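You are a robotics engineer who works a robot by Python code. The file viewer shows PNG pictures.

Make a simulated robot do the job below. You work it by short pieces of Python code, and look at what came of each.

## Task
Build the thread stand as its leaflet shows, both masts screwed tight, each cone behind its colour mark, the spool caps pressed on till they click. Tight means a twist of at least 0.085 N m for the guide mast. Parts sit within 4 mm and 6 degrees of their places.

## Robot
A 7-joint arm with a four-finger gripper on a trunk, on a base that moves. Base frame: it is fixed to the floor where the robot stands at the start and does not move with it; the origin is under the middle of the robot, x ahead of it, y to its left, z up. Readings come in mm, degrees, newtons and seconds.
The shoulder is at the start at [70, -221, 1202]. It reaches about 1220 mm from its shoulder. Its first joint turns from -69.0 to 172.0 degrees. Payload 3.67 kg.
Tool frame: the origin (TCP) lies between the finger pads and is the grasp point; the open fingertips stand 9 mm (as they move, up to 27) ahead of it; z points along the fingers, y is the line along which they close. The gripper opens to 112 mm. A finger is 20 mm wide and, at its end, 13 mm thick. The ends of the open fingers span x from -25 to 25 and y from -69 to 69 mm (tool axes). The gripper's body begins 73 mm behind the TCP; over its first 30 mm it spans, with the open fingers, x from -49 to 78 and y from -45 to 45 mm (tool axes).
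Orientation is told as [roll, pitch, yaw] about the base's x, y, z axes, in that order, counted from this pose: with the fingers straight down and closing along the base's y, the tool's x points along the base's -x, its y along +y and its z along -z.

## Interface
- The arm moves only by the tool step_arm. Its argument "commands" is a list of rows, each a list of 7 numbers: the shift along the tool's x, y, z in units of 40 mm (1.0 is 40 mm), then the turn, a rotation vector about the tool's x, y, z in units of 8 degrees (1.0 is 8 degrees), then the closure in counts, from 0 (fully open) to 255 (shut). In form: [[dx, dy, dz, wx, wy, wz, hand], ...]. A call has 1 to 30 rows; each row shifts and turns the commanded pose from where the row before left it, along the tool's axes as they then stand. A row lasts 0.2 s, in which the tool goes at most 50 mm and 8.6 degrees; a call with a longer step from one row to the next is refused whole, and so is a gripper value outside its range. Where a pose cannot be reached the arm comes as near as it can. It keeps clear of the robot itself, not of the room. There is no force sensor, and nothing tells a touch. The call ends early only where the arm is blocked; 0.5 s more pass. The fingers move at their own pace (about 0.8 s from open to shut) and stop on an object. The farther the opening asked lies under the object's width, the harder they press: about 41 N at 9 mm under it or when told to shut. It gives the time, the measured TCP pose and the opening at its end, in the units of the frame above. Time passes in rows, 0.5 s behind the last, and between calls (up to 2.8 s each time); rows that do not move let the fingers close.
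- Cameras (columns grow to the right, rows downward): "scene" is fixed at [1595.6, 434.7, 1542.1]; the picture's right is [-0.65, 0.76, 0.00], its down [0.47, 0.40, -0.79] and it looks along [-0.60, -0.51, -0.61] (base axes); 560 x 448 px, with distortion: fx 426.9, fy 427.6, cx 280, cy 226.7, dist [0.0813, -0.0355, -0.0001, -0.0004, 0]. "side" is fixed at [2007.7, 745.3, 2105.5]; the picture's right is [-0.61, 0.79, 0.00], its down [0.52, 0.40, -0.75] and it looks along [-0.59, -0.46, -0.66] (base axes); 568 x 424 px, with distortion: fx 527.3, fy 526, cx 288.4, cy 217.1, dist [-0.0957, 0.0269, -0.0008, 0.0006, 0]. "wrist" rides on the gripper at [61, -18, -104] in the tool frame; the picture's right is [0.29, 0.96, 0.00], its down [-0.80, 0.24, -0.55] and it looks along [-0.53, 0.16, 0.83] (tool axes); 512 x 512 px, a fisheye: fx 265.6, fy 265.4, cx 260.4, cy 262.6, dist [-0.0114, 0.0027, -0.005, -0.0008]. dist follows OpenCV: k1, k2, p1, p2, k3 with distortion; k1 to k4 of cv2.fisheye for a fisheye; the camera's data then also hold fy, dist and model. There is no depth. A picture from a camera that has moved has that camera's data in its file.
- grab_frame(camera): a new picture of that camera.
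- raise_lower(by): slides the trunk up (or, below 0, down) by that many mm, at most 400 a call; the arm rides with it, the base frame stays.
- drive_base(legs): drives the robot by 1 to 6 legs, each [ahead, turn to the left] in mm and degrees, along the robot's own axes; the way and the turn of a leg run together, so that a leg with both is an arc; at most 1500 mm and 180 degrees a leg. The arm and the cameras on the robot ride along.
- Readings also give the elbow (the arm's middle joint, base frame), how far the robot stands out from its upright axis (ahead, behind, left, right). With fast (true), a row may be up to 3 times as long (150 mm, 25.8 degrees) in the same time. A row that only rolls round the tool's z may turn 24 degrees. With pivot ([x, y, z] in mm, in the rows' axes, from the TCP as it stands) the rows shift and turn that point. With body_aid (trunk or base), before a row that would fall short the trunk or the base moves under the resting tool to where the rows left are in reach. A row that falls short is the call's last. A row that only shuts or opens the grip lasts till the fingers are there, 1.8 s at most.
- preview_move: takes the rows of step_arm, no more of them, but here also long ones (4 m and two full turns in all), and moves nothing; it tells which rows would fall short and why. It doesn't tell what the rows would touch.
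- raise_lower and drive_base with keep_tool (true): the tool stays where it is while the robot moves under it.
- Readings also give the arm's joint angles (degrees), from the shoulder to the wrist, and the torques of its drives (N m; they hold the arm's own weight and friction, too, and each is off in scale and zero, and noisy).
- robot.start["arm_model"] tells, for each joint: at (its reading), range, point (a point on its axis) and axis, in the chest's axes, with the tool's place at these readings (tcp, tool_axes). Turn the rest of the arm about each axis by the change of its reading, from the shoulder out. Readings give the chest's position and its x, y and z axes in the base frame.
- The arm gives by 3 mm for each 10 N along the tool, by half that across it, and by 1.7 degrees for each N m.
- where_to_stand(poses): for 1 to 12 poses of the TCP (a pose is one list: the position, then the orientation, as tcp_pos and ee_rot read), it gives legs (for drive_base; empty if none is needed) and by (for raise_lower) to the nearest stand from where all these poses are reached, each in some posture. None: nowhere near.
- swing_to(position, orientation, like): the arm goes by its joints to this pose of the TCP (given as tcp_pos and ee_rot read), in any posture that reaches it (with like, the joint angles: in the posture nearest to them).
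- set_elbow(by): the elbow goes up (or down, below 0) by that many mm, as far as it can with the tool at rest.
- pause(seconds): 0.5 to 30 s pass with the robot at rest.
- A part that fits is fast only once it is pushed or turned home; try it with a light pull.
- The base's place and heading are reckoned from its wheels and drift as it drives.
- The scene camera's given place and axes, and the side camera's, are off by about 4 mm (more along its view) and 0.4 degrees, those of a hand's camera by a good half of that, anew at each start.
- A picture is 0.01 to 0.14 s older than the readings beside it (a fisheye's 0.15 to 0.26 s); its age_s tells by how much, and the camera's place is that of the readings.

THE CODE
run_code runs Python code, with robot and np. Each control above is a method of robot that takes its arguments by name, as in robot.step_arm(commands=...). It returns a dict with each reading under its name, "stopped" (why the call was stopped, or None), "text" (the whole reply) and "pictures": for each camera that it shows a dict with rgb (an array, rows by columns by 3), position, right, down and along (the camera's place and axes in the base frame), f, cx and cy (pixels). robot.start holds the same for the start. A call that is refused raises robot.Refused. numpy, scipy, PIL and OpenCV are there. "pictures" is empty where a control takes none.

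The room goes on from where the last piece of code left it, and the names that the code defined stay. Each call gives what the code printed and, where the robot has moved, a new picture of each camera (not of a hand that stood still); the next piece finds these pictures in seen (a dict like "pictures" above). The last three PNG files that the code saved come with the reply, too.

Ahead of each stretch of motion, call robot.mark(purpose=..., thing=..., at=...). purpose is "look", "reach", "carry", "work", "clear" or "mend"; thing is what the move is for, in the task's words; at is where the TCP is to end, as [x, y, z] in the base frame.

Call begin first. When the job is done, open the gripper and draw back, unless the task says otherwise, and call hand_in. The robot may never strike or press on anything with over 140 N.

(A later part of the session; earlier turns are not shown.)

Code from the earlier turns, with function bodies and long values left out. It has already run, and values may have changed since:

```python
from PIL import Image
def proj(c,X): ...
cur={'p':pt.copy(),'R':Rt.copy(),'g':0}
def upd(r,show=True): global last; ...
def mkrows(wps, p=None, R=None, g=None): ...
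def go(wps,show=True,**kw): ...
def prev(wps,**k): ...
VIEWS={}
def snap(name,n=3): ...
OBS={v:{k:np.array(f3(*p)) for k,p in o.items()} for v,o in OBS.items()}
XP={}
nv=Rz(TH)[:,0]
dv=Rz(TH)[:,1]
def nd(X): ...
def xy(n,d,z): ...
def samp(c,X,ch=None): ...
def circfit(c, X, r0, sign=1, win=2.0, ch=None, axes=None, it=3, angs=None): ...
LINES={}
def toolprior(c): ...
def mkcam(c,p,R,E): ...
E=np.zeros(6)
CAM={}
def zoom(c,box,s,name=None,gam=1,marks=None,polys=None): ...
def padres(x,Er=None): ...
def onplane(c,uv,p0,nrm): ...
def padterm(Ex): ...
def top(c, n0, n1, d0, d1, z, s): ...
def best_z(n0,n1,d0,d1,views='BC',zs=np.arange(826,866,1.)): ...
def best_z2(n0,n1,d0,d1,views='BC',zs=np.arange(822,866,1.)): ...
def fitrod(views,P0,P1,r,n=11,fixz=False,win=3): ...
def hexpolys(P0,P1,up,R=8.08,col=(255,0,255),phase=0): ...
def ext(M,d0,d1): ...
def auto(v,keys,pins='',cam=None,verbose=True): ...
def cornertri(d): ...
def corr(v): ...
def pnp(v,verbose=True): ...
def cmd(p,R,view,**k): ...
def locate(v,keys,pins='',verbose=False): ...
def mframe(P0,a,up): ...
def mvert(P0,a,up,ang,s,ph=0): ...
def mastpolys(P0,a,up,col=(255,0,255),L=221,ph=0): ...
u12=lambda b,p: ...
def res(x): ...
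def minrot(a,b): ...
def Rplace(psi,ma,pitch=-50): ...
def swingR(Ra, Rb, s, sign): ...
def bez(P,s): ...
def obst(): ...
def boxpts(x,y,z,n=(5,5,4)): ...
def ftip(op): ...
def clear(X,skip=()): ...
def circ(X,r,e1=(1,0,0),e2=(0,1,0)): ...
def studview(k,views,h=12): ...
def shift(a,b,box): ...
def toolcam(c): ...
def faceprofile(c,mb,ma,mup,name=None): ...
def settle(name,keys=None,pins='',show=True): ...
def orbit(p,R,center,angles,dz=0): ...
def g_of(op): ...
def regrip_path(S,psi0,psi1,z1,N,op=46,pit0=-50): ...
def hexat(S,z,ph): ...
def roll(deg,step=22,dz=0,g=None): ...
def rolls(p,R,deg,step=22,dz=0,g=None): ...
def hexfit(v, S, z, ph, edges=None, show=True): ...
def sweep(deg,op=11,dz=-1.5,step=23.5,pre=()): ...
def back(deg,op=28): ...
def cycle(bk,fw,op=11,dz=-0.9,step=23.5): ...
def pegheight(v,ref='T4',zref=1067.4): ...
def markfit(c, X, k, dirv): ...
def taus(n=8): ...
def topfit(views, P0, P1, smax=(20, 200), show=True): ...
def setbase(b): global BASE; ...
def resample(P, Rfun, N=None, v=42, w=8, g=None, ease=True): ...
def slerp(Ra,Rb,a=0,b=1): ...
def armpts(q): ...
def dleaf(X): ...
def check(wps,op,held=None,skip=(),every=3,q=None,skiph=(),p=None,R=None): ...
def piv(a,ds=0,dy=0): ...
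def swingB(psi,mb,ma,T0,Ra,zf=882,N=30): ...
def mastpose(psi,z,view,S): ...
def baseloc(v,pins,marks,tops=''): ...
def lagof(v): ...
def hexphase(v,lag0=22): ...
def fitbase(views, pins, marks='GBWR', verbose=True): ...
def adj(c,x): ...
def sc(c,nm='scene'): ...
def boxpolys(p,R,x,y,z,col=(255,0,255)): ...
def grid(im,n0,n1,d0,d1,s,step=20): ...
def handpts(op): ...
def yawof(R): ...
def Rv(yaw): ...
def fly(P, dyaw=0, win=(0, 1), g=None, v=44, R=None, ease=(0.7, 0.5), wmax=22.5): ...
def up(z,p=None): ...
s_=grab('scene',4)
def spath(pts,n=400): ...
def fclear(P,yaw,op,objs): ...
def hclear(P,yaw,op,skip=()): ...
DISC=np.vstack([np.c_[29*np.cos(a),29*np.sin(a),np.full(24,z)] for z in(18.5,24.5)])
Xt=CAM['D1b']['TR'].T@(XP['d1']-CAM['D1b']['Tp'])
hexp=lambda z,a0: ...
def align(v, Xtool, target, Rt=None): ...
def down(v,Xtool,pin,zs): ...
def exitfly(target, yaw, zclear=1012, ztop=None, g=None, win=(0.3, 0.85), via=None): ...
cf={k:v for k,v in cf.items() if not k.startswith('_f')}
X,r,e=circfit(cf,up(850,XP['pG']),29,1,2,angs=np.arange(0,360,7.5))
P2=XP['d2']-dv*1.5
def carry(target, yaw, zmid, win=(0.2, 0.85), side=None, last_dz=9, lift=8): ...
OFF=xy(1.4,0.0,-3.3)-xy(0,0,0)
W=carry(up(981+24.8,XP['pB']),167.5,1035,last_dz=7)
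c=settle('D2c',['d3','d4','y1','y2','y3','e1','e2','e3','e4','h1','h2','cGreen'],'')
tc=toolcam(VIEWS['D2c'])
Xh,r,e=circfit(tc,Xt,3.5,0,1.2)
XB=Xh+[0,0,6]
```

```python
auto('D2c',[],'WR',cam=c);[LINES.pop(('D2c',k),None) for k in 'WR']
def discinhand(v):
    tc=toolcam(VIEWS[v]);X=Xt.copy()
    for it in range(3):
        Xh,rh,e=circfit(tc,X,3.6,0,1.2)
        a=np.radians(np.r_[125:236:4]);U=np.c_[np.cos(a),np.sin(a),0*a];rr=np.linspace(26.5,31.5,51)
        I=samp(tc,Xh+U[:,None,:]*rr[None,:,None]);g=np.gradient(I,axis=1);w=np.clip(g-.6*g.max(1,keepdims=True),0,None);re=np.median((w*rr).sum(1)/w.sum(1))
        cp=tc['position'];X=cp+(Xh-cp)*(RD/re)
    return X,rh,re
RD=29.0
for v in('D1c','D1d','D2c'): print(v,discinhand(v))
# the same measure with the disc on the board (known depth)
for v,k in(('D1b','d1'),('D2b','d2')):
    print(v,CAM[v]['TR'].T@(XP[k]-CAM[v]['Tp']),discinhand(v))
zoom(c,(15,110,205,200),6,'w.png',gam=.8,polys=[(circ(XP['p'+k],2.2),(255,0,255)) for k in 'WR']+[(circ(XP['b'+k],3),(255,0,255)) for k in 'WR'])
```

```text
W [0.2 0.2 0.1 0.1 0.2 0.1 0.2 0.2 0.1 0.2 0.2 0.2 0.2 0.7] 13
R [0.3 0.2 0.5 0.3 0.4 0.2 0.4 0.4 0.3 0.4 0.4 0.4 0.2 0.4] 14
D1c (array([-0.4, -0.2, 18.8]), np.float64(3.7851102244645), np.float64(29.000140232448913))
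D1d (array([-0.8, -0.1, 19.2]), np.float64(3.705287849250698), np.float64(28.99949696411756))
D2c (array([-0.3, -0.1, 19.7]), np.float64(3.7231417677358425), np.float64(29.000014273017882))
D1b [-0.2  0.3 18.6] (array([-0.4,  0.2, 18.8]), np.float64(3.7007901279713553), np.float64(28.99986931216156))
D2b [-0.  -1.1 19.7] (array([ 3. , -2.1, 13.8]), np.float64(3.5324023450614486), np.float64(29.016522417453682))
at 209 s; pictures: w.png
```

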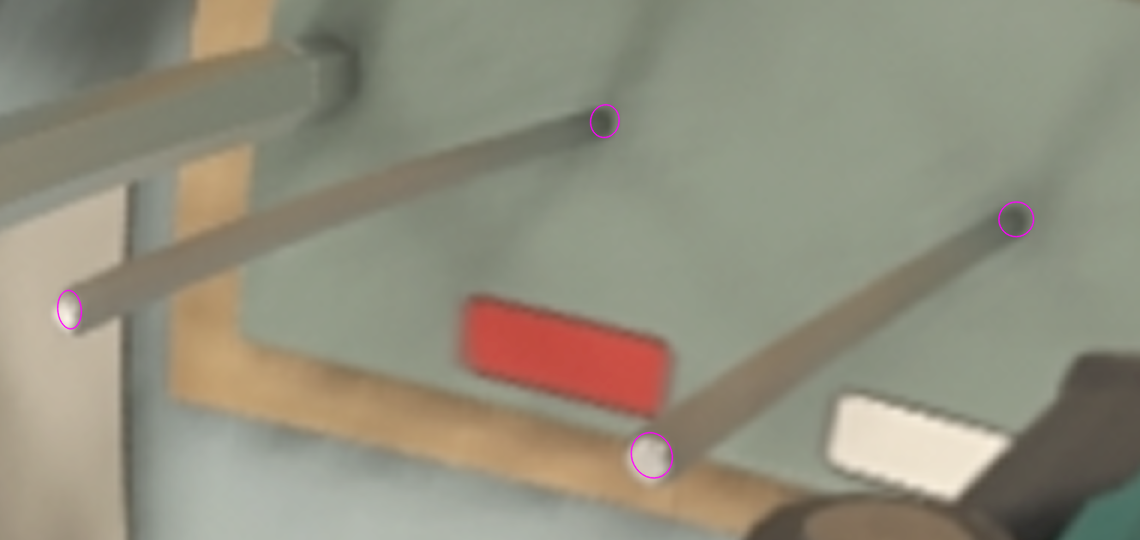

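```python
XB=np.array([-.2,-.15,25.5])
W=down('D2c',XB,XP['pB']-nv*.2,[977.5,974,969,960,940,915,895,884])
go(W)
c=settle('D2e',['d3','y1','y2','e2','e3','e4'],'')
zoom(c,(0,0,512,512),2,'w.png',gam=.8)
```

```text
t 211.0 tcp [867.7, -254.2, 909.1] rot [-0.1, -0.3, 167.4] open 55.2 stop None 
  q [127.6, 46.6, 33.2, 123.8, -81.5, -54.3, -105.6] tau [33.97, -12.73, 15.52, -1.43, 0.17, -0.1, -0.09] chest [268.0, -1.8, 1203.0]
  err [ 0.3 -0.8 -2.6] [ 0.1  0.1 -0.1] rows 8
t 211.5 tcp [867.6, -254.1, 909.5] rot [-0.1, -0.2, 167.4] open 55.2 stop None 
  q [127.7, 46.5, 33.2, 123.8, -81.5, -54.3, -105.6] tau [33.29, -12.84, 16.13, -3.15, 0.2, -0.15, -0.04] chest [267.9, -1.5, 1202.9]
D2e cam in tool [  60.6  -18.3 -102.8] [0.07, -0.04, -0.14]
D2e true [904.1 -28.4 908.6] [-0.29, -0.27, 167.41] dpose [0.45, -0.66, -0.26, 0.14, 0.06, -0.04] sd [0.13, 0.2, 0.22, 0.08, 0.1, 0.05] true-cmd [ 0.9 -1.  -3.2] 
   {'d3': (-0.2, 0.3), 'y1': (0.1, -0.0), 'y2': (-0.0, 0.1), 'e2': (-0.2, 0.0), 'e4': (2.1, -0.7)}
at 212 s; pictures: scene, wrist, side, w.png
```

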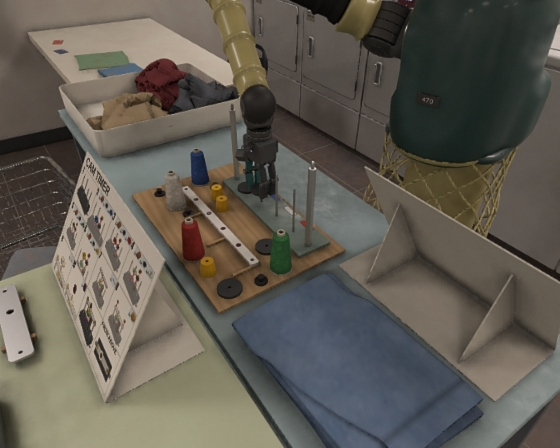

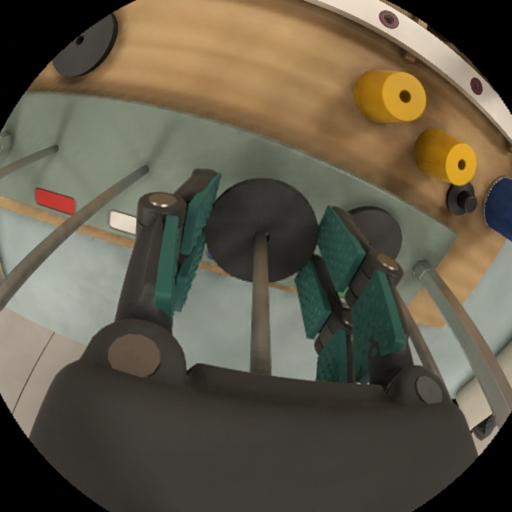

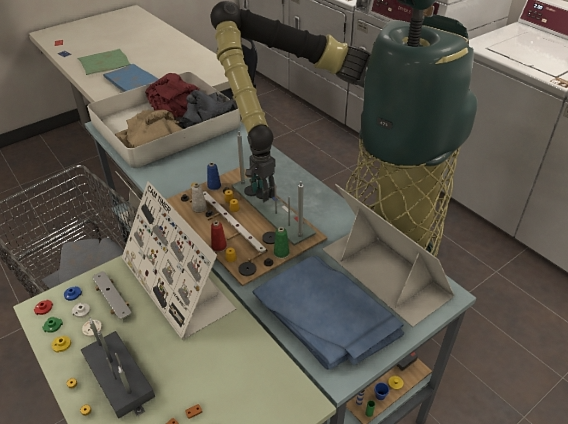

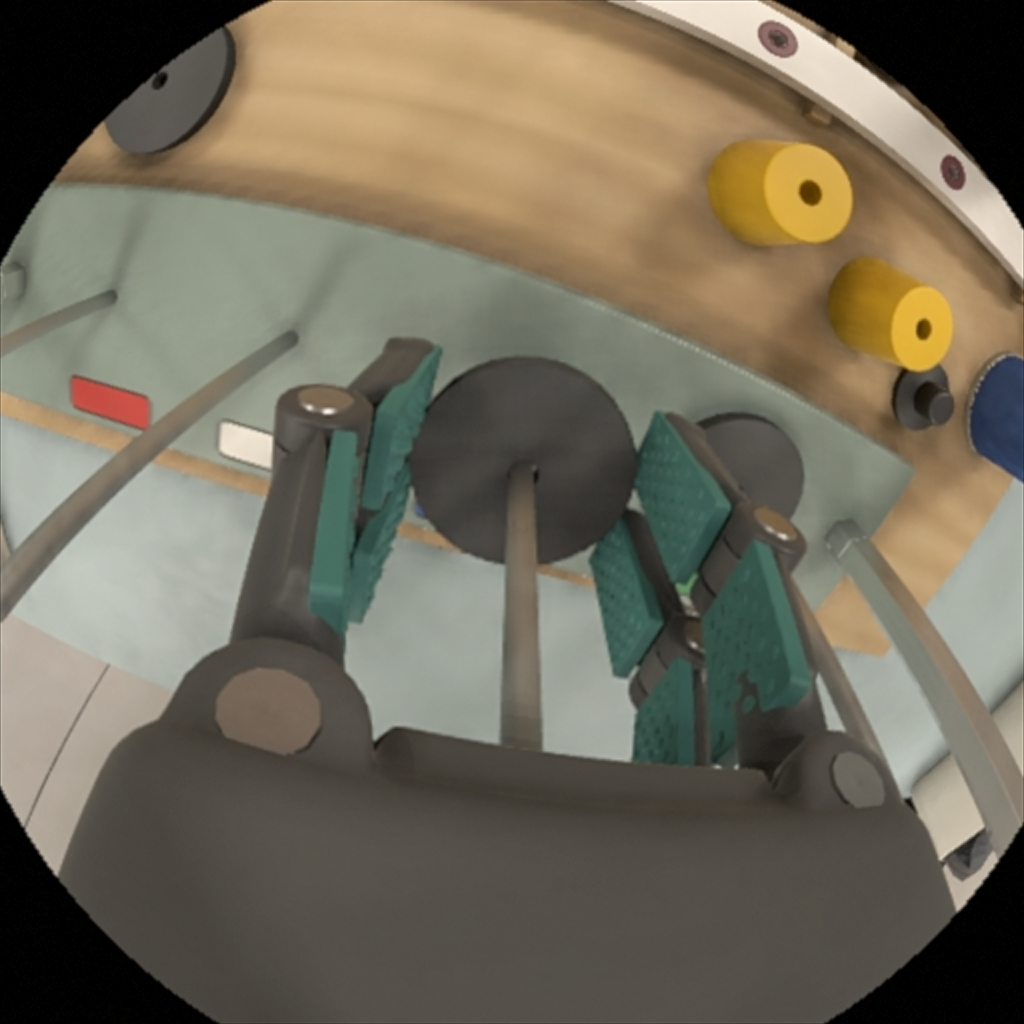

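```python
OFF=xy(1.4,-1.2,-2.6)-xy(0,0,0)
for yaw in(150,158,165,172,180): print(yaw,[hclear(up(z,XP['d3']),yaw,63) for z in(900,880,857)])
p0=cur['p'].copy();t=up(880,XP['d3'])-OFF
W=fly([p0,xy(930,-27,945),xy(1010,-25,945),xy(992,134,940),t],170-167.5,(.3,.8),wmax=8.3,ease=(.6,.45))
check(W,63,every=1);prev([dict(g=g_of(63))]+W)
```

```text
150 [(6, 'cGreen'), (6, 'cGreen'), (6, 'cGreen')]
158 [(6, 'cGreen'), (6, 'cGreen'), (6, 'cGreen')]
165 [(6, 'cGreen'), (6, 'cGreen'), (6, 'cGreen')]
172 [(4, 'cGreen'), (4, 'cGreen'), (4, 'cGreen')]
180 [(0, 'cGreen'), (0, 'cGreen'), (0, 'cGreen')]
0 [922. -26. 926.] [ -0.  -0. 168.] step 23 0.0 q [ 128.   46.   34.  122.  -79.  -56. -108.] hand (20, 'pinB') held (999, '') arm (62, 'pinB') elbow z 1412.0
1 [955.  -9. 937.] [ -0.  -0. 168.] step 39 0.0 q [ 127.   44.   37.  117.  -75.  -57. -111.] hand (19, 'pinW') held (999, '') arm (82, 'pinB') elbow z 1414.0
2 [977.  23. 938.] [ -0.  -0. 168.] step 39 0.6 q [ 124.   40.   39.  113.  -73.  -57. -113.] hand (38, 'pinW') held (999, '') arm (93, 'pinW') elbow z 1413.0
3 [988.  60. 932.] [ -0.  -0. 169.] step 39 0.8 q [ 122.   36.   41.  110.  -72.  -56. -112.] hand (41, 'pinW') held (999, '') arm (91, 'pinW') elbow z 1410.0
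4 [992.  98. 921.] [ -0.  -0. 170.] step 39 0.8 q [ 120.   32.   43.  107.  -71.  -56. -112.] hand (38, 'pinR') held (999, '') arm (65, 'mastB') elbow z 1404.0
5 [991. 130. 899.] [ -0.  -0. 170.] step 39 0.2 q [ 117.   29.   43.  105.  -71.  -54. -110.] hand (10, 'cGreen') held (999, '') arm (41, 'mastB') elbow z 1392.0
6 [991. 136. 883.] [ -0.  -0. 170.] step 17 0.0 q [ 116.   28.   43.  104.  -72.  -53. -109.] hand (4, 'cGreen') held (999, '') arm (37, 'mastB') elbow z 1383.0
min joint margin 22 hand (4, 'cGreen') held (999, '') arm (37, 'mastB') leaflet 149.0
8 every row is in reach
at 212 s; pictures: scene, wrist, side
```

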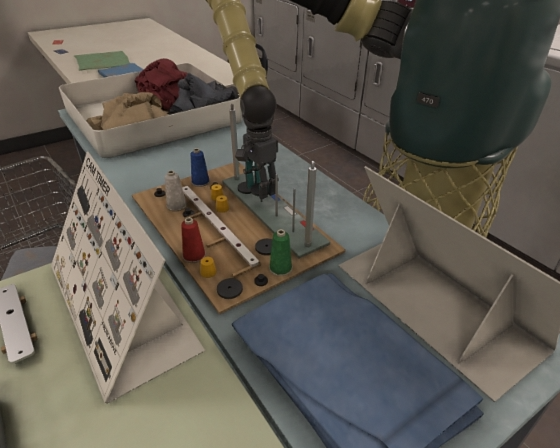

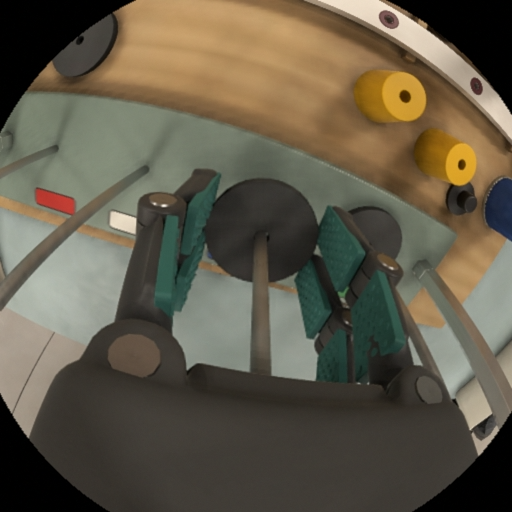

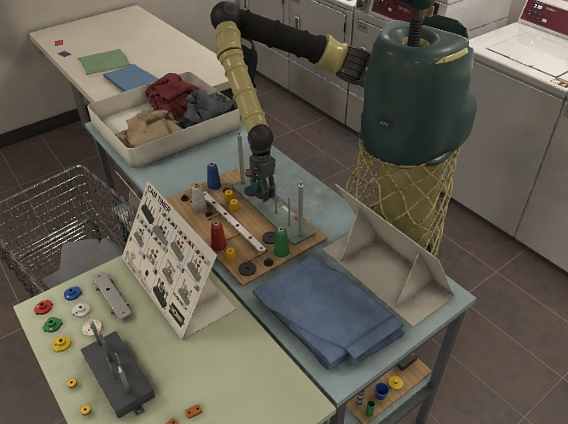

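```python
t=up(885,XP['d3']-dv*2)-OFF
W=fly([p0,xy(930,-27,945),xy(1010,-25,945),xy(992,130,945),t],165-167.5,(.3,.8),wmax=8.3,ease=(.6,.4),v=40)
check(W,62,every=0)
robot.mark(purpose='clear',thing='disc',at=[float(x) for x in W[1]['p']])
go([dict(g=g_of(62)),dict(n=1)],show=False)
c=snap('D2f');zoom(c,(130,130,400,400),3,'w2.png',gam=.8)
robot.mark(purpose='reach',thing='disc',at=[float(x) for x in up(857,XP['d3'])])
go(W)
c=settle('D3',['d3','y2','e2','e3','e4','h2'],'')
zoom(c,(0,0,512,512),2,'w.png',gam=.8)
```

```text
min joint margin 22 hand (8, 'cGreen') held (999, '') arm (38, 'mastB') leaflet 150.0
D2f cam in tool [  60.2  -17.4 -105.1] [0.08, -0.1, -0.18]
t 214.1 tcp [993.7, -120.3, 885.2] rot [0.0, -0.2, 165.1] open 61.8 stop None 
  q [116.5, 27.7, 42.2, 104.4, -71.1, -52.8, -105.0] tau [43.76, -3.2, 15.44, -4.05, 0.09, -0.08, 0.03] chest [267.5, -1.3, 1201.2]
  err [ 1.3 -0.9 -2.4] [-0.  -0.   0.1] rows 7
t 214.6 tcp [993.7, -120.1, 885.6] rot [-0.1, -0.1, 165.1] open 61.8 stop None 
  q [116.6, 27.8, 42.2, 104.5, -71.2, -52.7, -104.9] tau [43.83, -3.41, 16.31, -5.28, 0.05, -0.06, -0.13] chest [267.6, -1.1, 1201.1]
D3 cam in tool [  60.1  -17.9 -103.2] [0.0, 0.09, -0.27]
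D3 true [991.2 133.9 885.3] [-0.15, -0.16, 165.32] dpose [-0.32, 0.8, 0.12, 0.03, 0.04, 0.08] sd [0.1, 0.08, 0.19, 0.06, 0.09, 0.03] true-cmd [ 0.6  0.1 -2.3] 
   {'d3': (0.2, 0.1), 'y2': (0.1, -0.1), 'e2': (-0.1, 0.1), 'e3': (-0.0, 0.0), 'e4': (-0.0, -0.1), 'h2': (-0.2, -0.1)}
at 215 s; pictures: scene, wrist, side, w2.png, w.png
```

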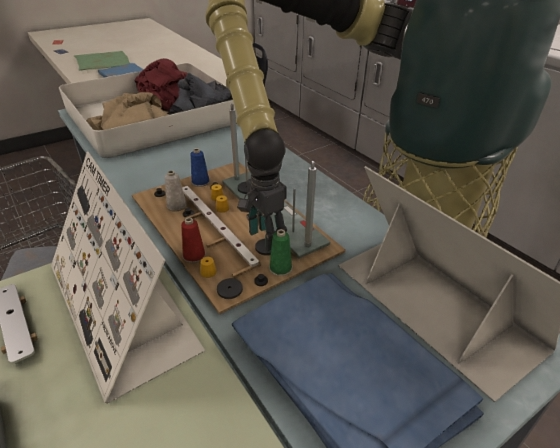

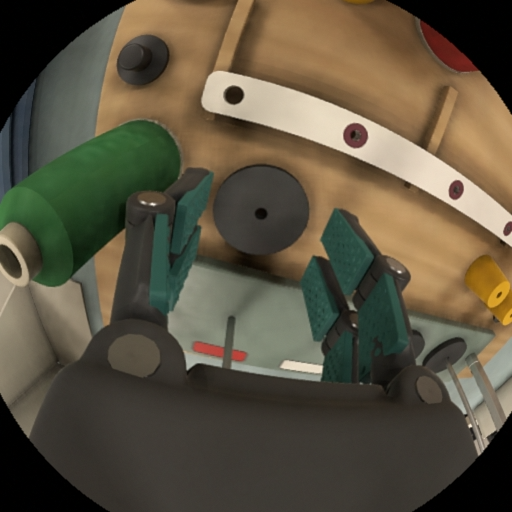

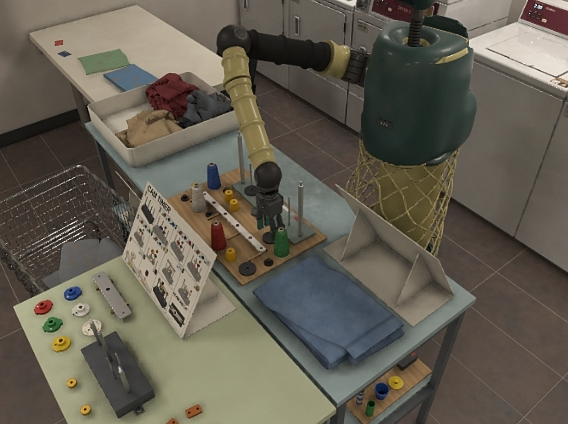

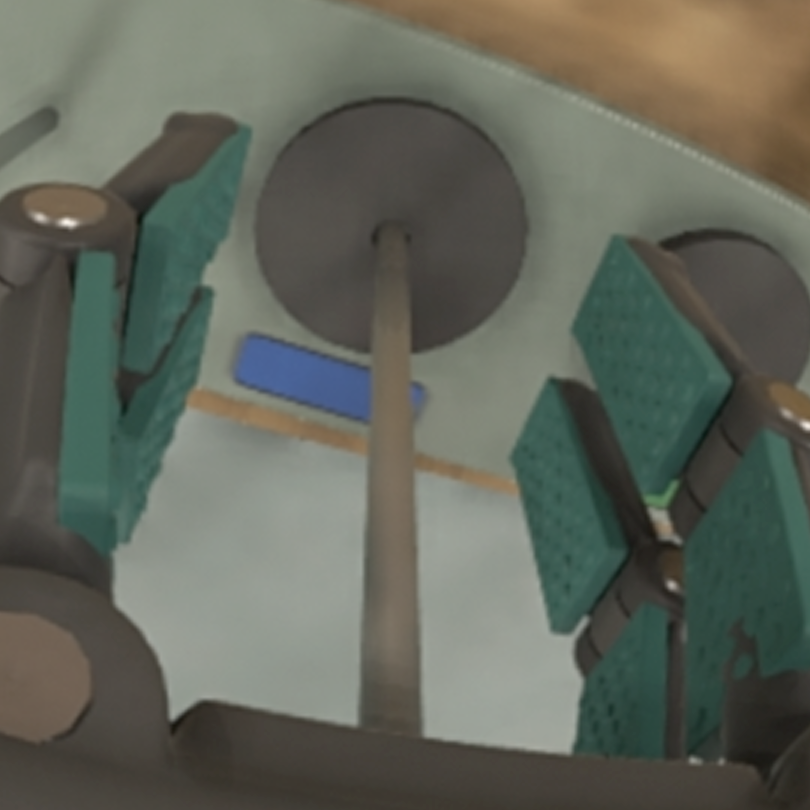

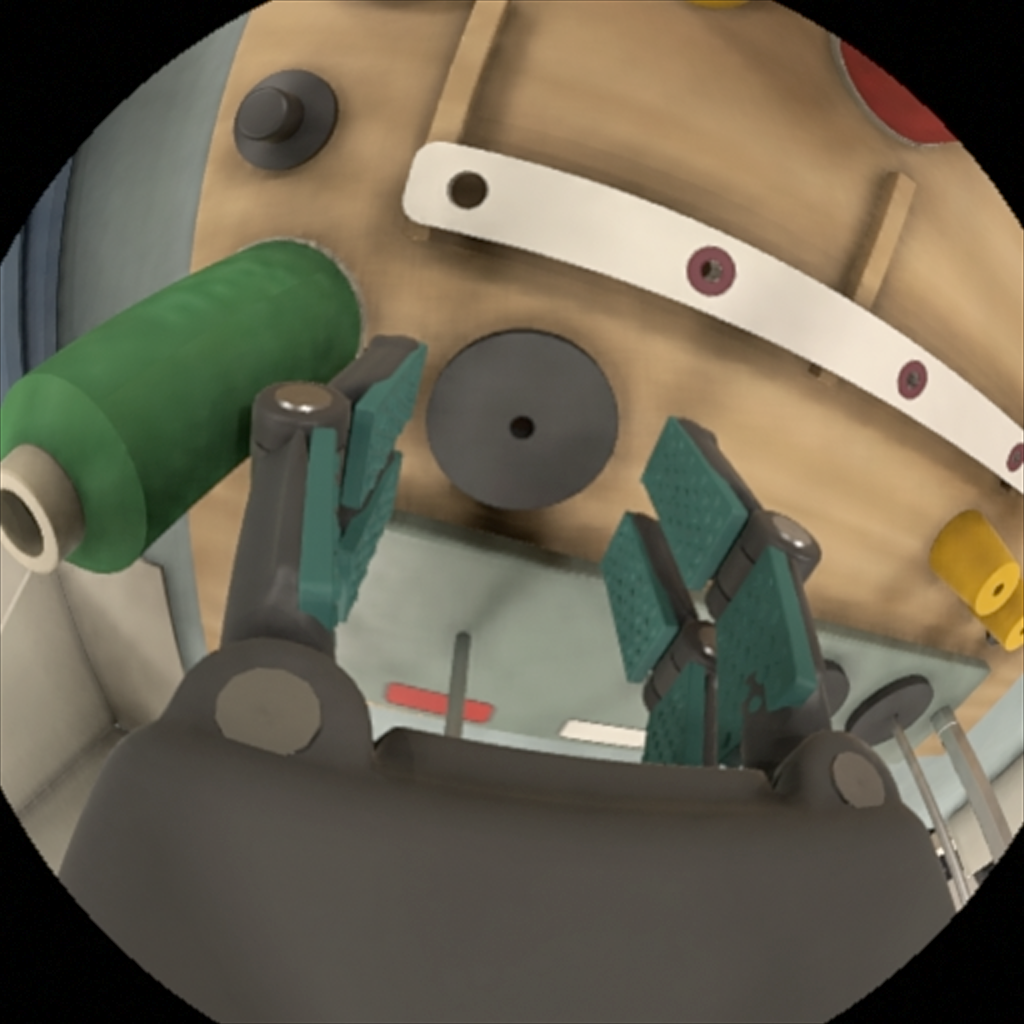

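```python
def pickplan(v,P,yaw,z,op,mid=10):
    w1_=cmd(up(z+mid,P),Rv(yaw),v,n=1);w2_=cmd(up(z,P),Rv(yaw),v,n=1)
    return [w1_,w2_,dict(n=1),dict(g=g_of(op)),dict(n=1)]
def withstart(wps,fn):
    # build the following path from where wps end
    rows,p,R,g=mkrows(wps);old=dict(cur);cur.update(p=p,R=R,g=g)
    try: return fn()
    finally: cur.update(old)
A=pickplan('D3',XP['d3'],165.3,856.8,50.5)
OFF=xy(1.2,-.1,-2.6)-xy(0,0,0)
W=withstart(A,lambda:carry(up(981+24.8,XP['pW']-nv*.2),165.3,1035,last_dz=7))
check(A[:2]+W,57,DISC,every=0)
go(A[:2],show=False)
robot.mark(purpose='carry',thing='disc',at=[float(x) for x in up(910,XP['pW'])])
c=snap('D3b');print(last['tcp_pos'])
go(A[3:]+W)
c=settle('D3c',['d4','y1','y2','y3','y4','e1','e2','e3','e4','h1','h2','cGreen','cBlue'],'')
Xh,r,e=discinhand('D3c');XB=Xh+[0,0,6];print(Xh,r,e,'hole bottom',nd(c['Tp']+c['TR']@XB),'pin',nd(XP['pW']))
auto('D3c',[],'R',cam=c);LINES.pop(('D3c','R'),None)
zoom(c,(0,0,512,512),2,'w.png',gam=.8,polys=[(np.array([XP['b'+k],XP['p'+k]]),(255,0,255)) for k in 'GBWR'])
```

```text
min joint margin 23 hand (9, 'cGreen') held (25, 'pinW') arm (37, 'mastB') leaflet 149.0
D3b cam in tool [  61.1  -18.9 -103.9] [0.09, 0.13, -0.08]
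[994.1, -119.2, 857.1]
t 219.2 tcp [892.4, -177.2, 1004.5] rot [0.2, 0.1, 165.1] open 55.2 stop None 
  q [131.4, 39.5, 41.6, 121.1, -70.5, -59.9, -102.2] tau [35.12, -10.13, 15.55, -4.72, 0.25, 0.05, -0.06] chest [266.7, -1.4, 1202.9]
  err [ 2.9 -0.7 -3.9] [-0.1 -0.1 -0.2] rows 11
t 219.7 tcp [892.2, -177.3, 1004.5] rot [0.2, 0.1, 165.2] open 55.2 stop None 
  q [131.4, 39.5, 41.6, 121.2, -70.5, -59.9, -102.2] tau [35.27, -9.83, 16.43, -5.49, 0.15, -0.11, 0.09] chest [266.5, -1.6, 1202.9]
D3c cam in tool [  59.6  -19.5 -103.4] [-0.06, 0.03, -0.1]
D3c true [ 907.4   53.6 1003.9] [0.12, 0.07, 165.17] dpose [0.01, 0.51, -0.36, 0.07, -0.02, -0.08] sd [0.27, 0.23, 0.29, 0.06, 0.08, 0.04] true-cmd [ 2.1  0.9 -4.5] 
   {'y1': (0.0, -0.2), 'y2': (0.1, 0.0), 'y3': (3.1, -0.3), 'y4': (0.1, 0.2), 'e1': (-0.1, -0.1), 'e2': (-0.1, 0.1), 'e3': (-0.1, 0.0), 'e4': (-0.1, 0.1), 'h1': (0.0, -0.1), 'h2': (-0.2, 0.2)}
[-0.6 -0.  20.1] 3.7662996287792456 28.999996392135667 hole bottom [906.8  53.6 977.7] pin [906.7  52.6 976.4]

R [-0.1 -0.  -0.  -0.  -0.2 -0.  -0.  -0.  -0.  -0.  -0.  -0.  -0.   0.5] 13
at 220 s; pictures: scene, wrist, side, w.png
```

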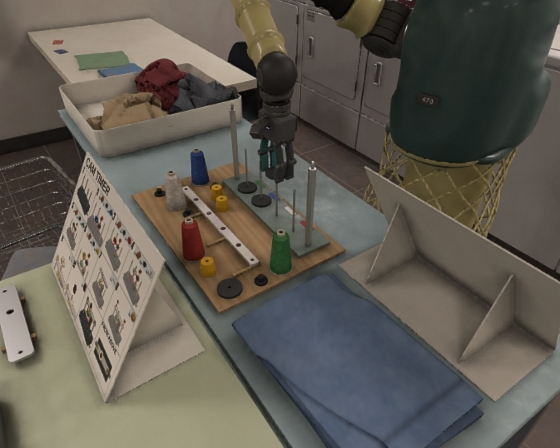

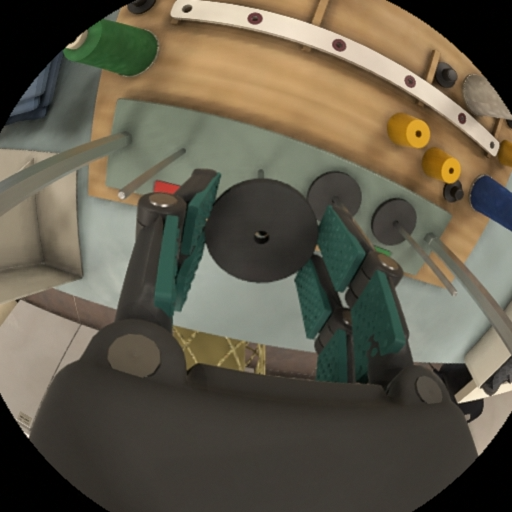

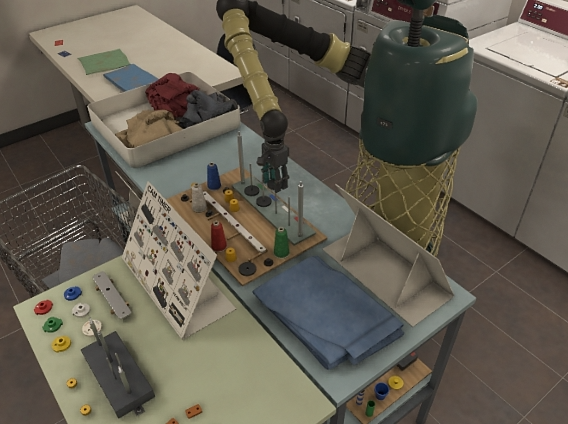

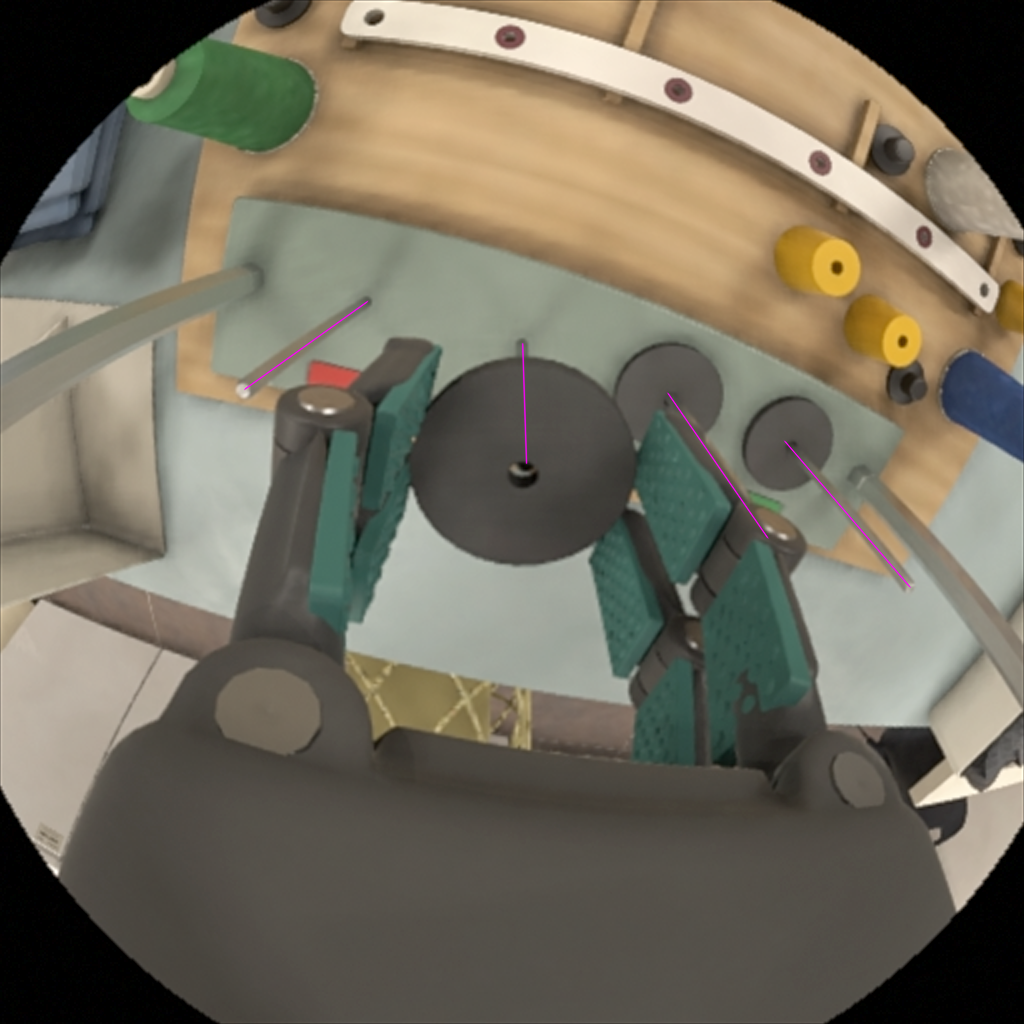

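```python
def inview(c,X,m=8):
    q=proj(c,X)[0];return m<q[0]<511-m and m<q[1]<511-m and np.hypot(q[0]-260,q[1]-262)<288-m
_locate=locate
def locate(v,keys,pins='',verbose=False):
    c0=mkcam(VIEWS[v],*toolprior(VIEWS[v]),E);OBS[v]={}
    return _locate(v,[k for k in keys if inview(c0,XP[k])],pins,verbose)
c=locate('D3c',['d4','y1','y2','y3','y4','e1','e2','e3','e4','h1','h2','cBlue'])
print('hole bottom',nd(c['Tp']+c['TR']@XB),'pin',nd(XP['pW']))
W=down('D3c',XB,XP['pW'],[977.5,974.5,970,960,940,915,895,883.5])
go(W)
c=settle('D3e',['y1','y2','e1','e2','e3','e4','h1'],'')
zoom(c,(0,0,512,512),2,'w.png',gam=.8)
```

```text
D3c true [ 907.3   53.4 1003.9] [0.1, 0.03, 165.23] dpose [-0.05, 0.32, -0.29, 0.1, 0.01, -0.02] sd [0.27, 0.27, 0.29, 0.08, 0.08, 0.04] true-cmd [ 2.   0.7 -4.5] 
   {'y1': (-0.0, -0.1), 'y2': (0.1, 0.0), 'e1': (-0.1, 0.0), 'e2': (-0.1, 0.1), 'e3': (0.0, -0.0), 'e4': (-0.0, -0.0), 'h1': (0.1, 0.0), 'h2': (-0.1, -0.0)}
hole bottom [906.8  53.4 977.8] pin [906.7  52.6 976.4]
t 221.7 tcp [892.0, -177.7, 909.8] rot [0.2, 0.1, 165.2] open 55.2 stop None 
  q [124.5, 36.8, 37.6, 120.6, -78.2, -52.3, -98.0] tau [38.3, -7.74, 15.42, -1.8, 0.26, 0.13, -0.08] chest [268.3, -0.8, 1200.3]
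  err [ 2.8 -0.4 -4.3] [-0.2 -0.1 -0.1] rows 8
t 222.2 tcp [891.9, -177.7, 910.0] rot [0.2, 0.1, 165.2] open 55.2 stop None 
  q [124.5, 36.8, 37.6, 120.7, -78.3, -52.3, -98.0] tau [37.08, -8.52, 14.93, -3.02, 0.19, -0.05, -0.2] chest [268.3, -0.6, 1200.3]
D3e cam in tool [  61.1  -18.6 -102.9] [0.07, 0.05, -0.05]
D3e true [907.   53.1 909.9] [0.22, 0.11, 165.24] dpose [-0.91, 1.15, 0.49, -0.01, 0.03, 0.01] sd [0.23, 0.22, 0.32, 0.09, 0.09, 0.07] true-cmd [ 1.7  1.4 -4.2] 
   {'y2': (0.1, -0.0), 'e2': (-0.0, 0.1), 'e3': (-0.1, -0.0)}
at 222 s; pictures: scene, wrist, side, w.png
```

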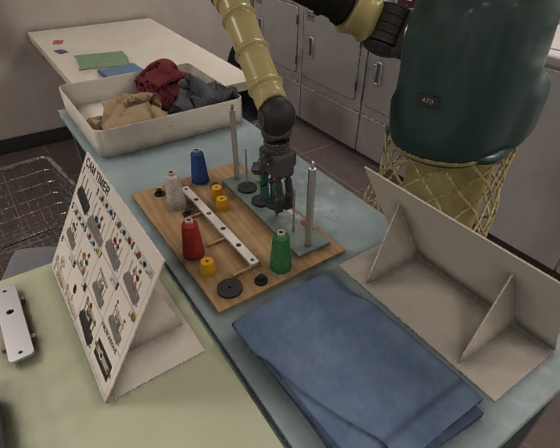

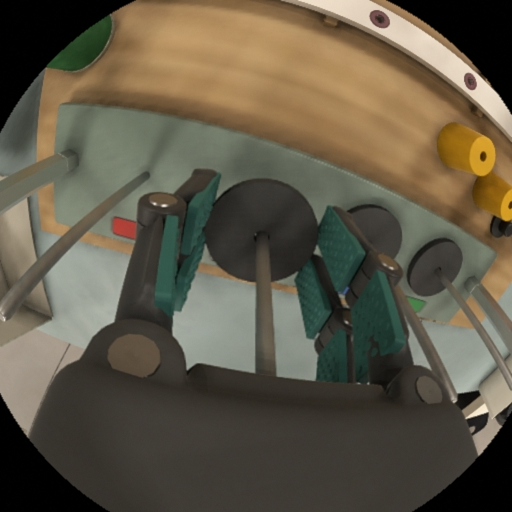

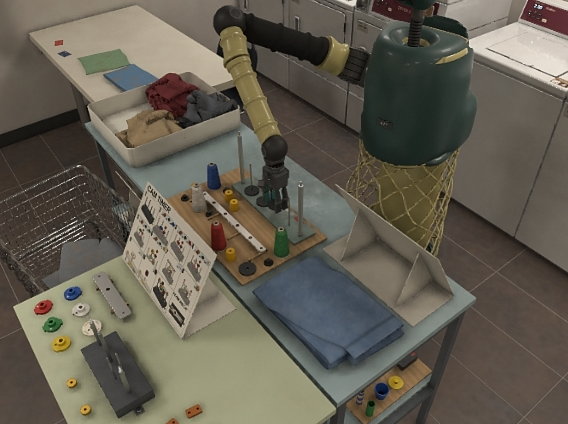

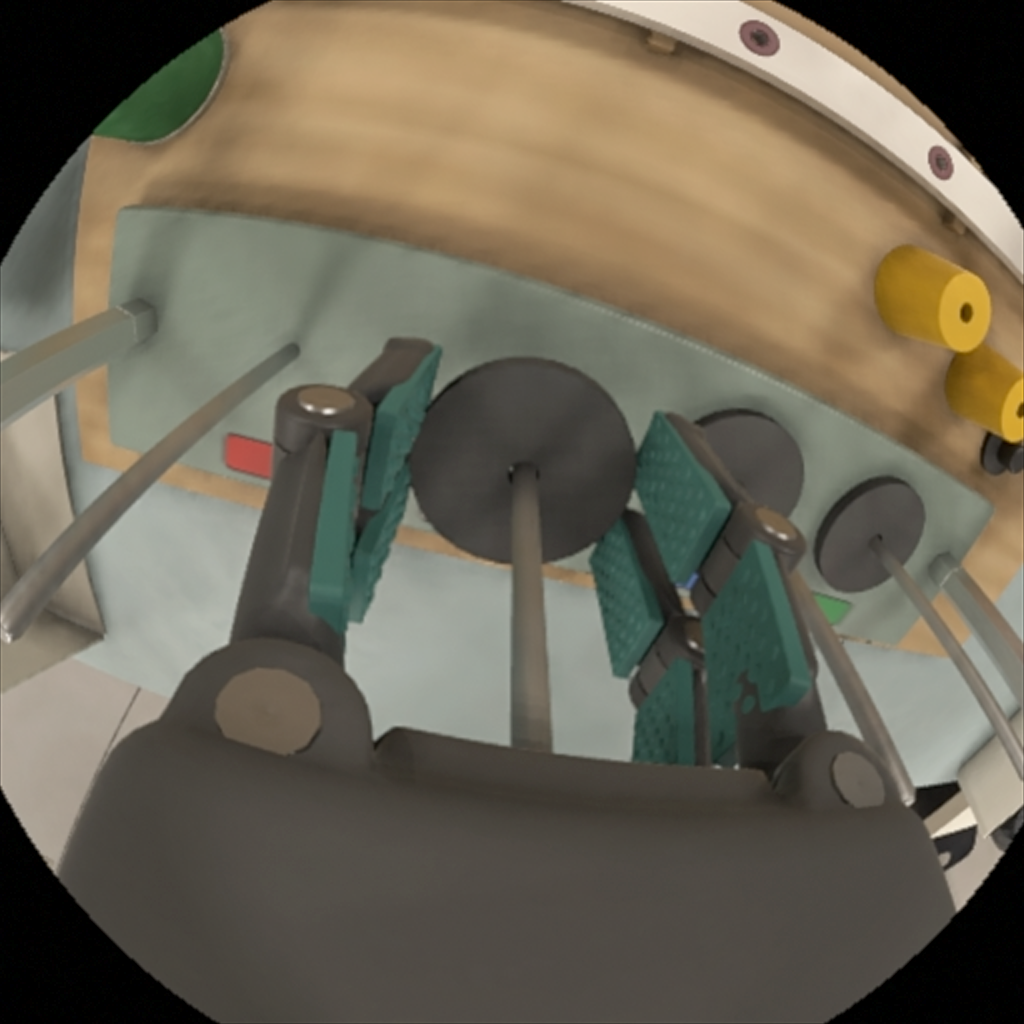

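```python
cs=sc(s_);Pp=np.array([828.5,-393.1,1046.7]);Rr=Rv(-60.5)
L=lambda pts:Pp+np.array(pts,float)@Rr.T
polys=[(L([[-49,0,-60],[-49,0,-240]]),(255,0,255)),(L([[-56,0,-60],[-56,0,-240]]),(0,255,255)),(L([[-60,0,-171],[60,0,-171]]),(255,255,0)),(L([[-60,0,-73],[90,0,-73]]),(255,255,0)),(L([[0,0,0],[0,0,-240]]),(255,0,0))]
a_=zoom(cs,(190,0,270,140),8,gam=.5);b_=zoom(cs,(190,0,270,140),8,gam=.5,polys=polys)
Image.fromarray(np.hstack([a_,b_])).save('s.png')
print([ (y,hclear(up(910,XP['pR']),y,62,('pinR',))) for y in(60,68,74,80,90,110,116,122)])
```

```text
[(60, (4, 'mastB')), (68, (6, 'mastB')), (74, (6, 'mastB')), (80, (6, 'mastB')), (90, (4, 'mastB')), (110, (4, 'mastB')), (116, (9, 'mastB')), (122, (5, 'mastB'))]
at 222 s; pictures: s.png
```

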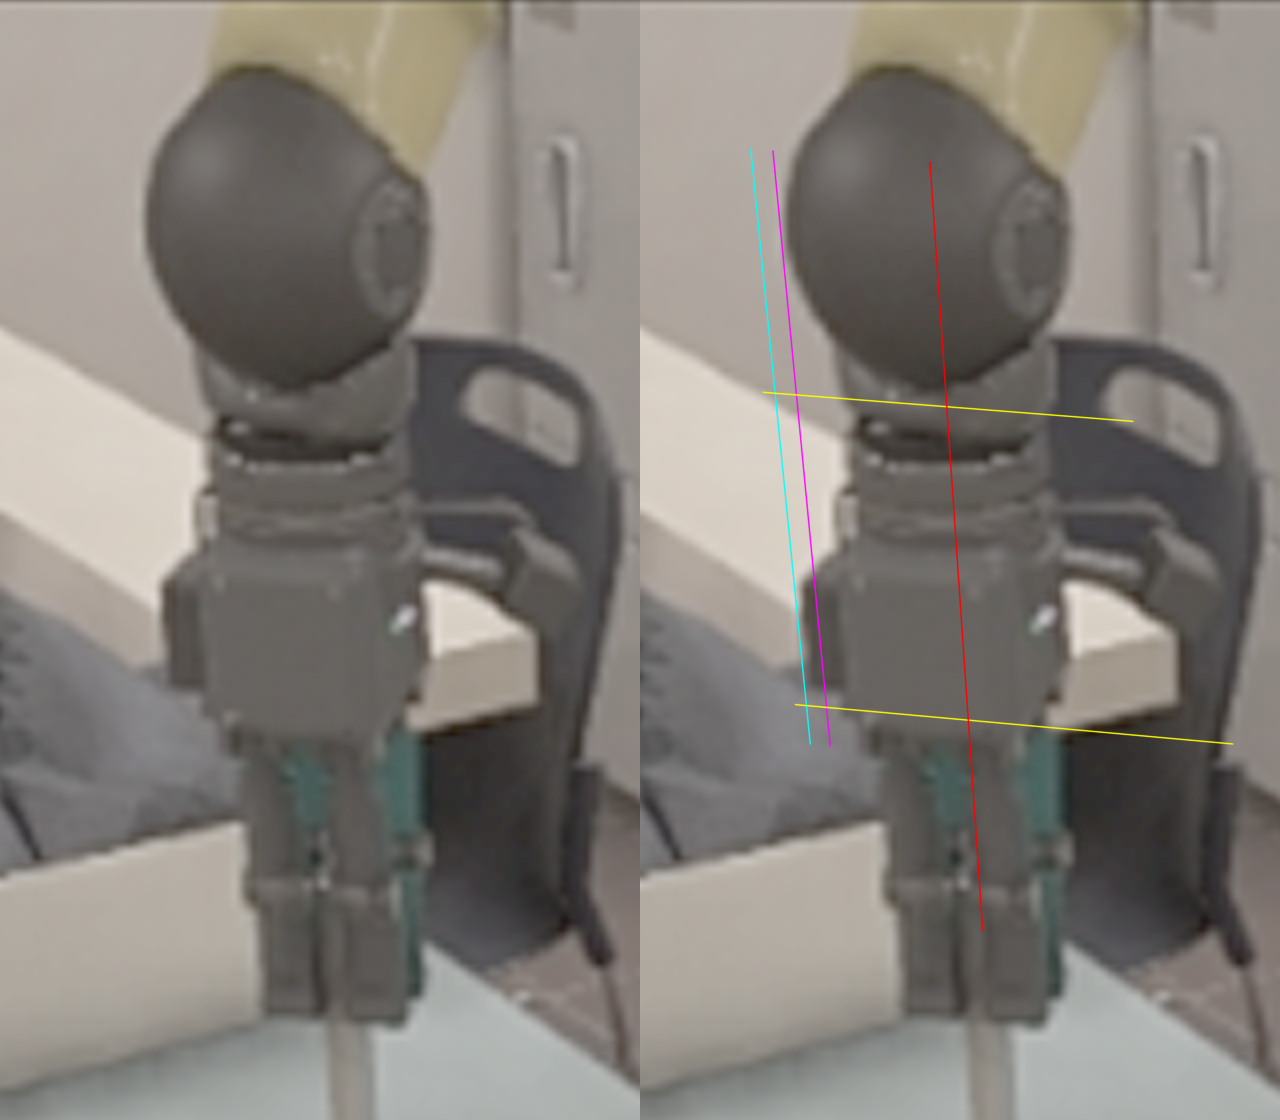

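```python
OFF=xy(1.2,-.3,-3.0)-xy(0,0,0)
p0=cur['p'].copy();t=up(890,XP['d4'])-OFF
W=fly([p0,xy(930,53,950),xy(1020,60,955),xy(1139,208,960),t],68-165.3,(.16,.95),wmax=8.3,ease=(.7,.5),v=40)
check(W,62,every=1);prev([dict(g=g_of(62))]+W)
im=top(CAM['D1c'],1020,1200,100,270,838,5);Image.fromarray(grid(im,1020,1200,100,270,5)).save('w.png')
print(list(VIEWS))
```

```text
0 [925.  54. 930.] [  0.  -0. 165.] step 26 0.0 q [ 125.   37.   39.  118.  -75.  -54. -102.] hand (23, 'pinW') held (999, '') arm (67, 'pinW') elbow z 1425.0
1 [954.  63. 941.] [  0.  -0. 163.] step 31 2.8 q [ 125.   36.   40.  114.  -72.  -56. -102.] hand (23, 'pinR') held (999, '') arm (79, 'mastB') elbow z 1425.0
2 [972.  71. 944.] [  0.  -0. 155.] step 20 7.8 q [124.  35.  40. 112. -70. -56. -97.] hand (30, 'pinW') held (999, '') arm (79, 'mastB') elbow z 1426.0
3 [990.  80. 947.] [  0.  -0. 147.] step 20 7.8 q [124.  33.  40. 109. -68. -56. -91.] hand (39, 'pinW') held (999, '') arm (81, 'mastB') elbow z 1428.0
4 [1007.   90.  948.] [  0.  -0. 139.] step 20 7.8 q [123.  32.  40. 106. -66. -56. -85.] hand (49, 'cGreen') held (999, '') arm (84, 'mastB') elbow z 1428.0
5 [1024.  102.  949.] [  0.  -0. 131.] step 20 7.8 q [123.  30.  40. 103. -64. -56. -79.] hand (45, 'cGreen') held (999, '') arm (88, 'mastB') elbow z 1428.0
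6 [1040.  113.  948.] [  0.  -0. 123.] step 20 7.8 q [122.  28.  40. 100. -62. -56. -73.] hand (49, 'cGreen') held (999, '') arm (93, 'mastB') elbow z 1427.0
7 [1056.  126.  947.] [  0.  -0. 116.] step 20 7.8 q [121.  26.  40.  97. -60. -56. -67.] hand (56, 'cGreen') held (999, '') arm (101, 'mastB') elbow z 1425.0
8 [1071.  139.  945.] [  0.  -0. 108.] step 20 7.8 q [120.  24.  39.  93. -58. -56. -61.] hand (55, 'cGreen') held (999, '') arm (109, 'mastB') elbow z 1422.0
9 [1086.  152.  942.] [  0.  -0. 100.] step 20 7.8 q [120.  22.  39.  90. -56. -56. -55.] hand (44, 'cGreen') held (999, '') arm (118, 'mastB') elbow z 1418.0
10 [1100.  166.  938.] [ 0.  0. 92.] step 20 7.8 q [118.  20.  38.  87. -54. -56. -49.] hand (34, 'cGreen') held (999, '') arm (129, 'mastB') elbow z 1413.0
11 [1114.  180.  932.] [ 0.  0. 84.] step 20 7.8 q [117.  17.  38.  83. -52. -56. -43.] hand (35, 'cGreen') held (999, '') arm (127, 'cGreen') elbow z 1406.0
12 [1126.  193.  923.] [ 0.  0. 76.] step 20 7.8 q [116.  15.  37.  80. -50. -56. -36.] hand (48, 'cGreen') held (999, '') arm (124, 'cGreen') elbow z 1397.0
13 [1135.  204.  910.] [ 0.  0. 69.] step 20 7.8 q [115.  13.  36.  77. -49. -55. -30.] hand (59, 'cGreen') held (999, '') arm (118, 'cGreen') elbow z 1386.0
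14 [1138.  208.  893.] [ 0.  0. 68.] step 17 0.6 q [113.  13.  36.  76. -49. -55. -30.] hand (54, 'cRed') held (999, '') arm (108, 'cGreen') elbow z 1374.0
min joint margin 26 hand (23, 'pinR') held (999, '') arm (67, 'pinW') leaflet 180.0
16 every row is in reach
['A', 'B', 'C', 'D', 'G', 'L1', 'H1', 'H2', 'H3', 'H4', 'H5', 'T1', 'T2', 'T3', 'T4', 'T5', 'T6', 'T7', 'T8', 'D2', 'G2', 'L2', 'J1', 'J2', 'J3', 'U1', 'U2', 'U3', 'U4', 'U5', 'U6', 'U7', 'U8', 'U9', 'U10', 'U11', 'V1', 'V2', 'V3', 'V4', 'D1', 'D1b', 'D1c', 'D1d', 'D1e', 'D1f', 'D2b', 'D2c', 'D2e', 'D2f', 'D3', 'D3b', 'D3c', 'D3e']
at 222 s; pictures: scene, wrist, side, w.png
```

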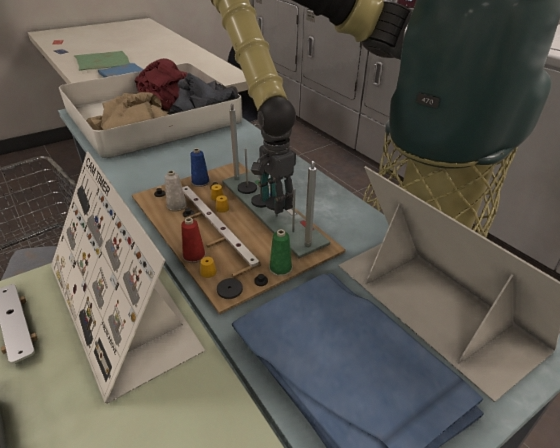

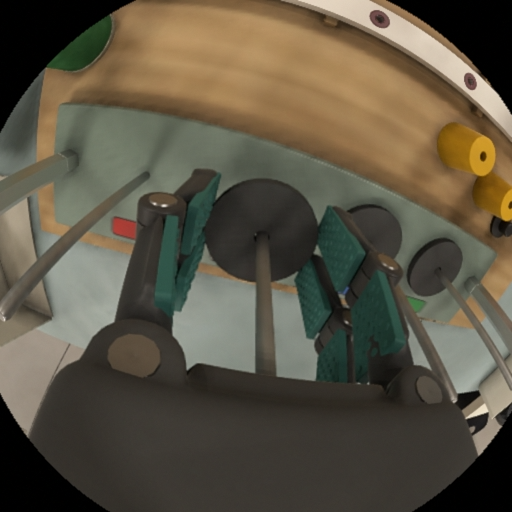

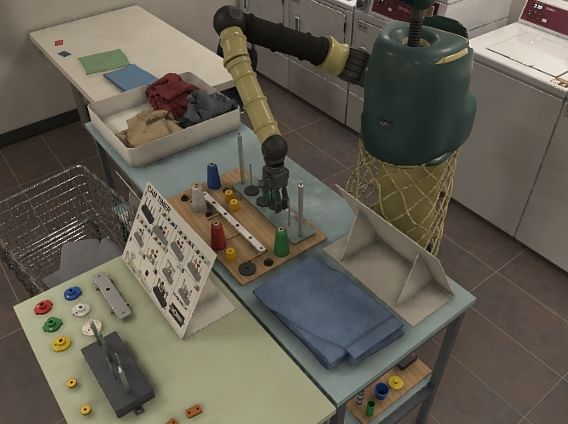

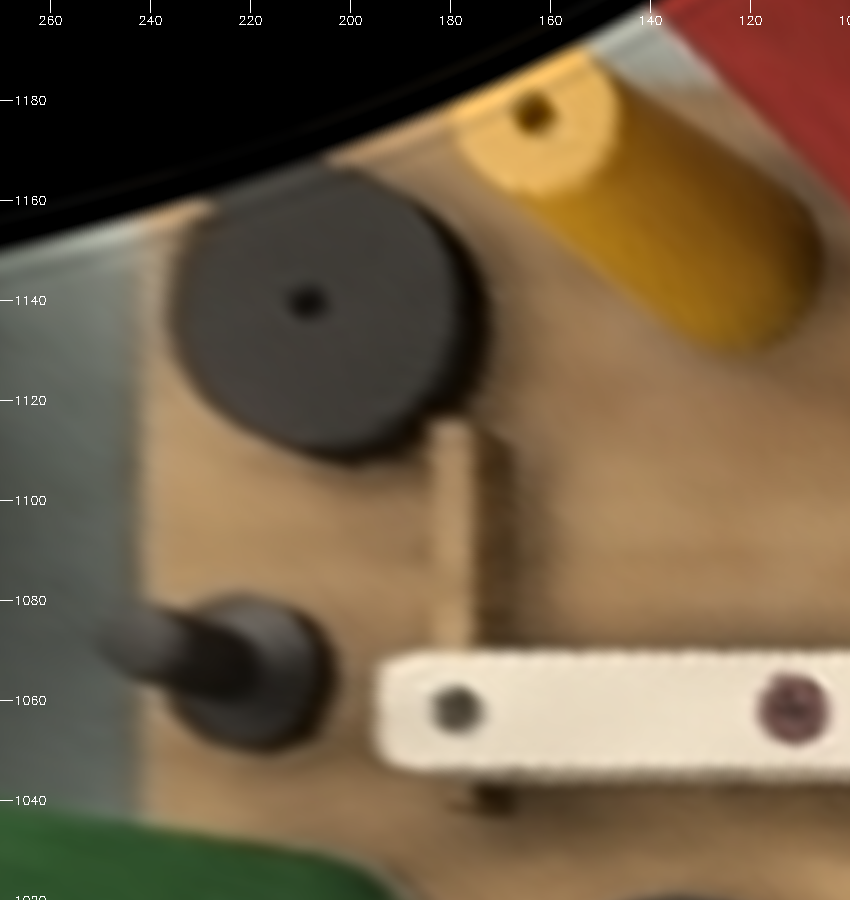

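```python
robot.mark(purpose='clear',thing='disc',at=[float(x) for x in W[1]['p']])
go([dict(g=g_of(63)),dict(n=1)],show=False)
c=snap('D3f');zoom(c,(130,130,400,400),3,'w2.png',gam=.8)
robot.mark(purpose='reach',thing='disc',at=[float(x) for x in up(857,XP['d4'])])
go(W)
c=settle('D4',['d4','y3','e2','e3','e4','h2','cRed'],'')
zoom(c,(0,0,512,512),2,'w.png',gam=.8)
```

```text
D3f cam in tool [  60.6  -18.5 -104.3] [0.12, 0.12, -0.23]
t 226.7 tcp [1155.5, -84.5, 890.4] rot [-0.2, -0.2, 68.0] open 62.3 stop None 
  q [112.7, 12.7, 36.1, 76.0, -49.1, -54.1, -29.4] tau [50.44, -0.27, 12.67, -9.44, 0.29, 0.02, -0.16] chest [266.8, 0.6, 1203.5]
  err [ 1.5 -0.3 -2.6] [ 0.1 -0.4 -0. ] rows 15
t 227.2 tcp [1156.4, -84.3, 891.3] rot [-0.1, -0.2, 68.0] open 62.3 stop None 
  q [112.6, 12.7, 36.2, 75.9, -49.0, -54.2, -29.5] tau [52.7, -0.49, 12.89, -8.63, 0.06, -0.05, 0.04] chest [267.1, 0.5, 1203.5]
D4 cam in tool [  61.3  -18.7 -102.6] [0.17, -0.06, -0.11]
D4 true [1139.9  208.8  890.6] [-0.11, -0.11, 68.13] dpose [-0.78, 0.53, 0.09, 0.0, 0.07, 0.1] sd [0.09, 0.09, 0.17, 0.09, 0.09, 0.04] true-cmd [ 1.8  0.4 -2.4] 
   {'d4': (0.1, -0.0), 'y3': (-0.1, 0.0), 'e4': (-0.0, 0.0), 'h2': (0.1, -0.0)}
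at 227 s; pictures: scene, wrist, side, w2.png, w.png
```

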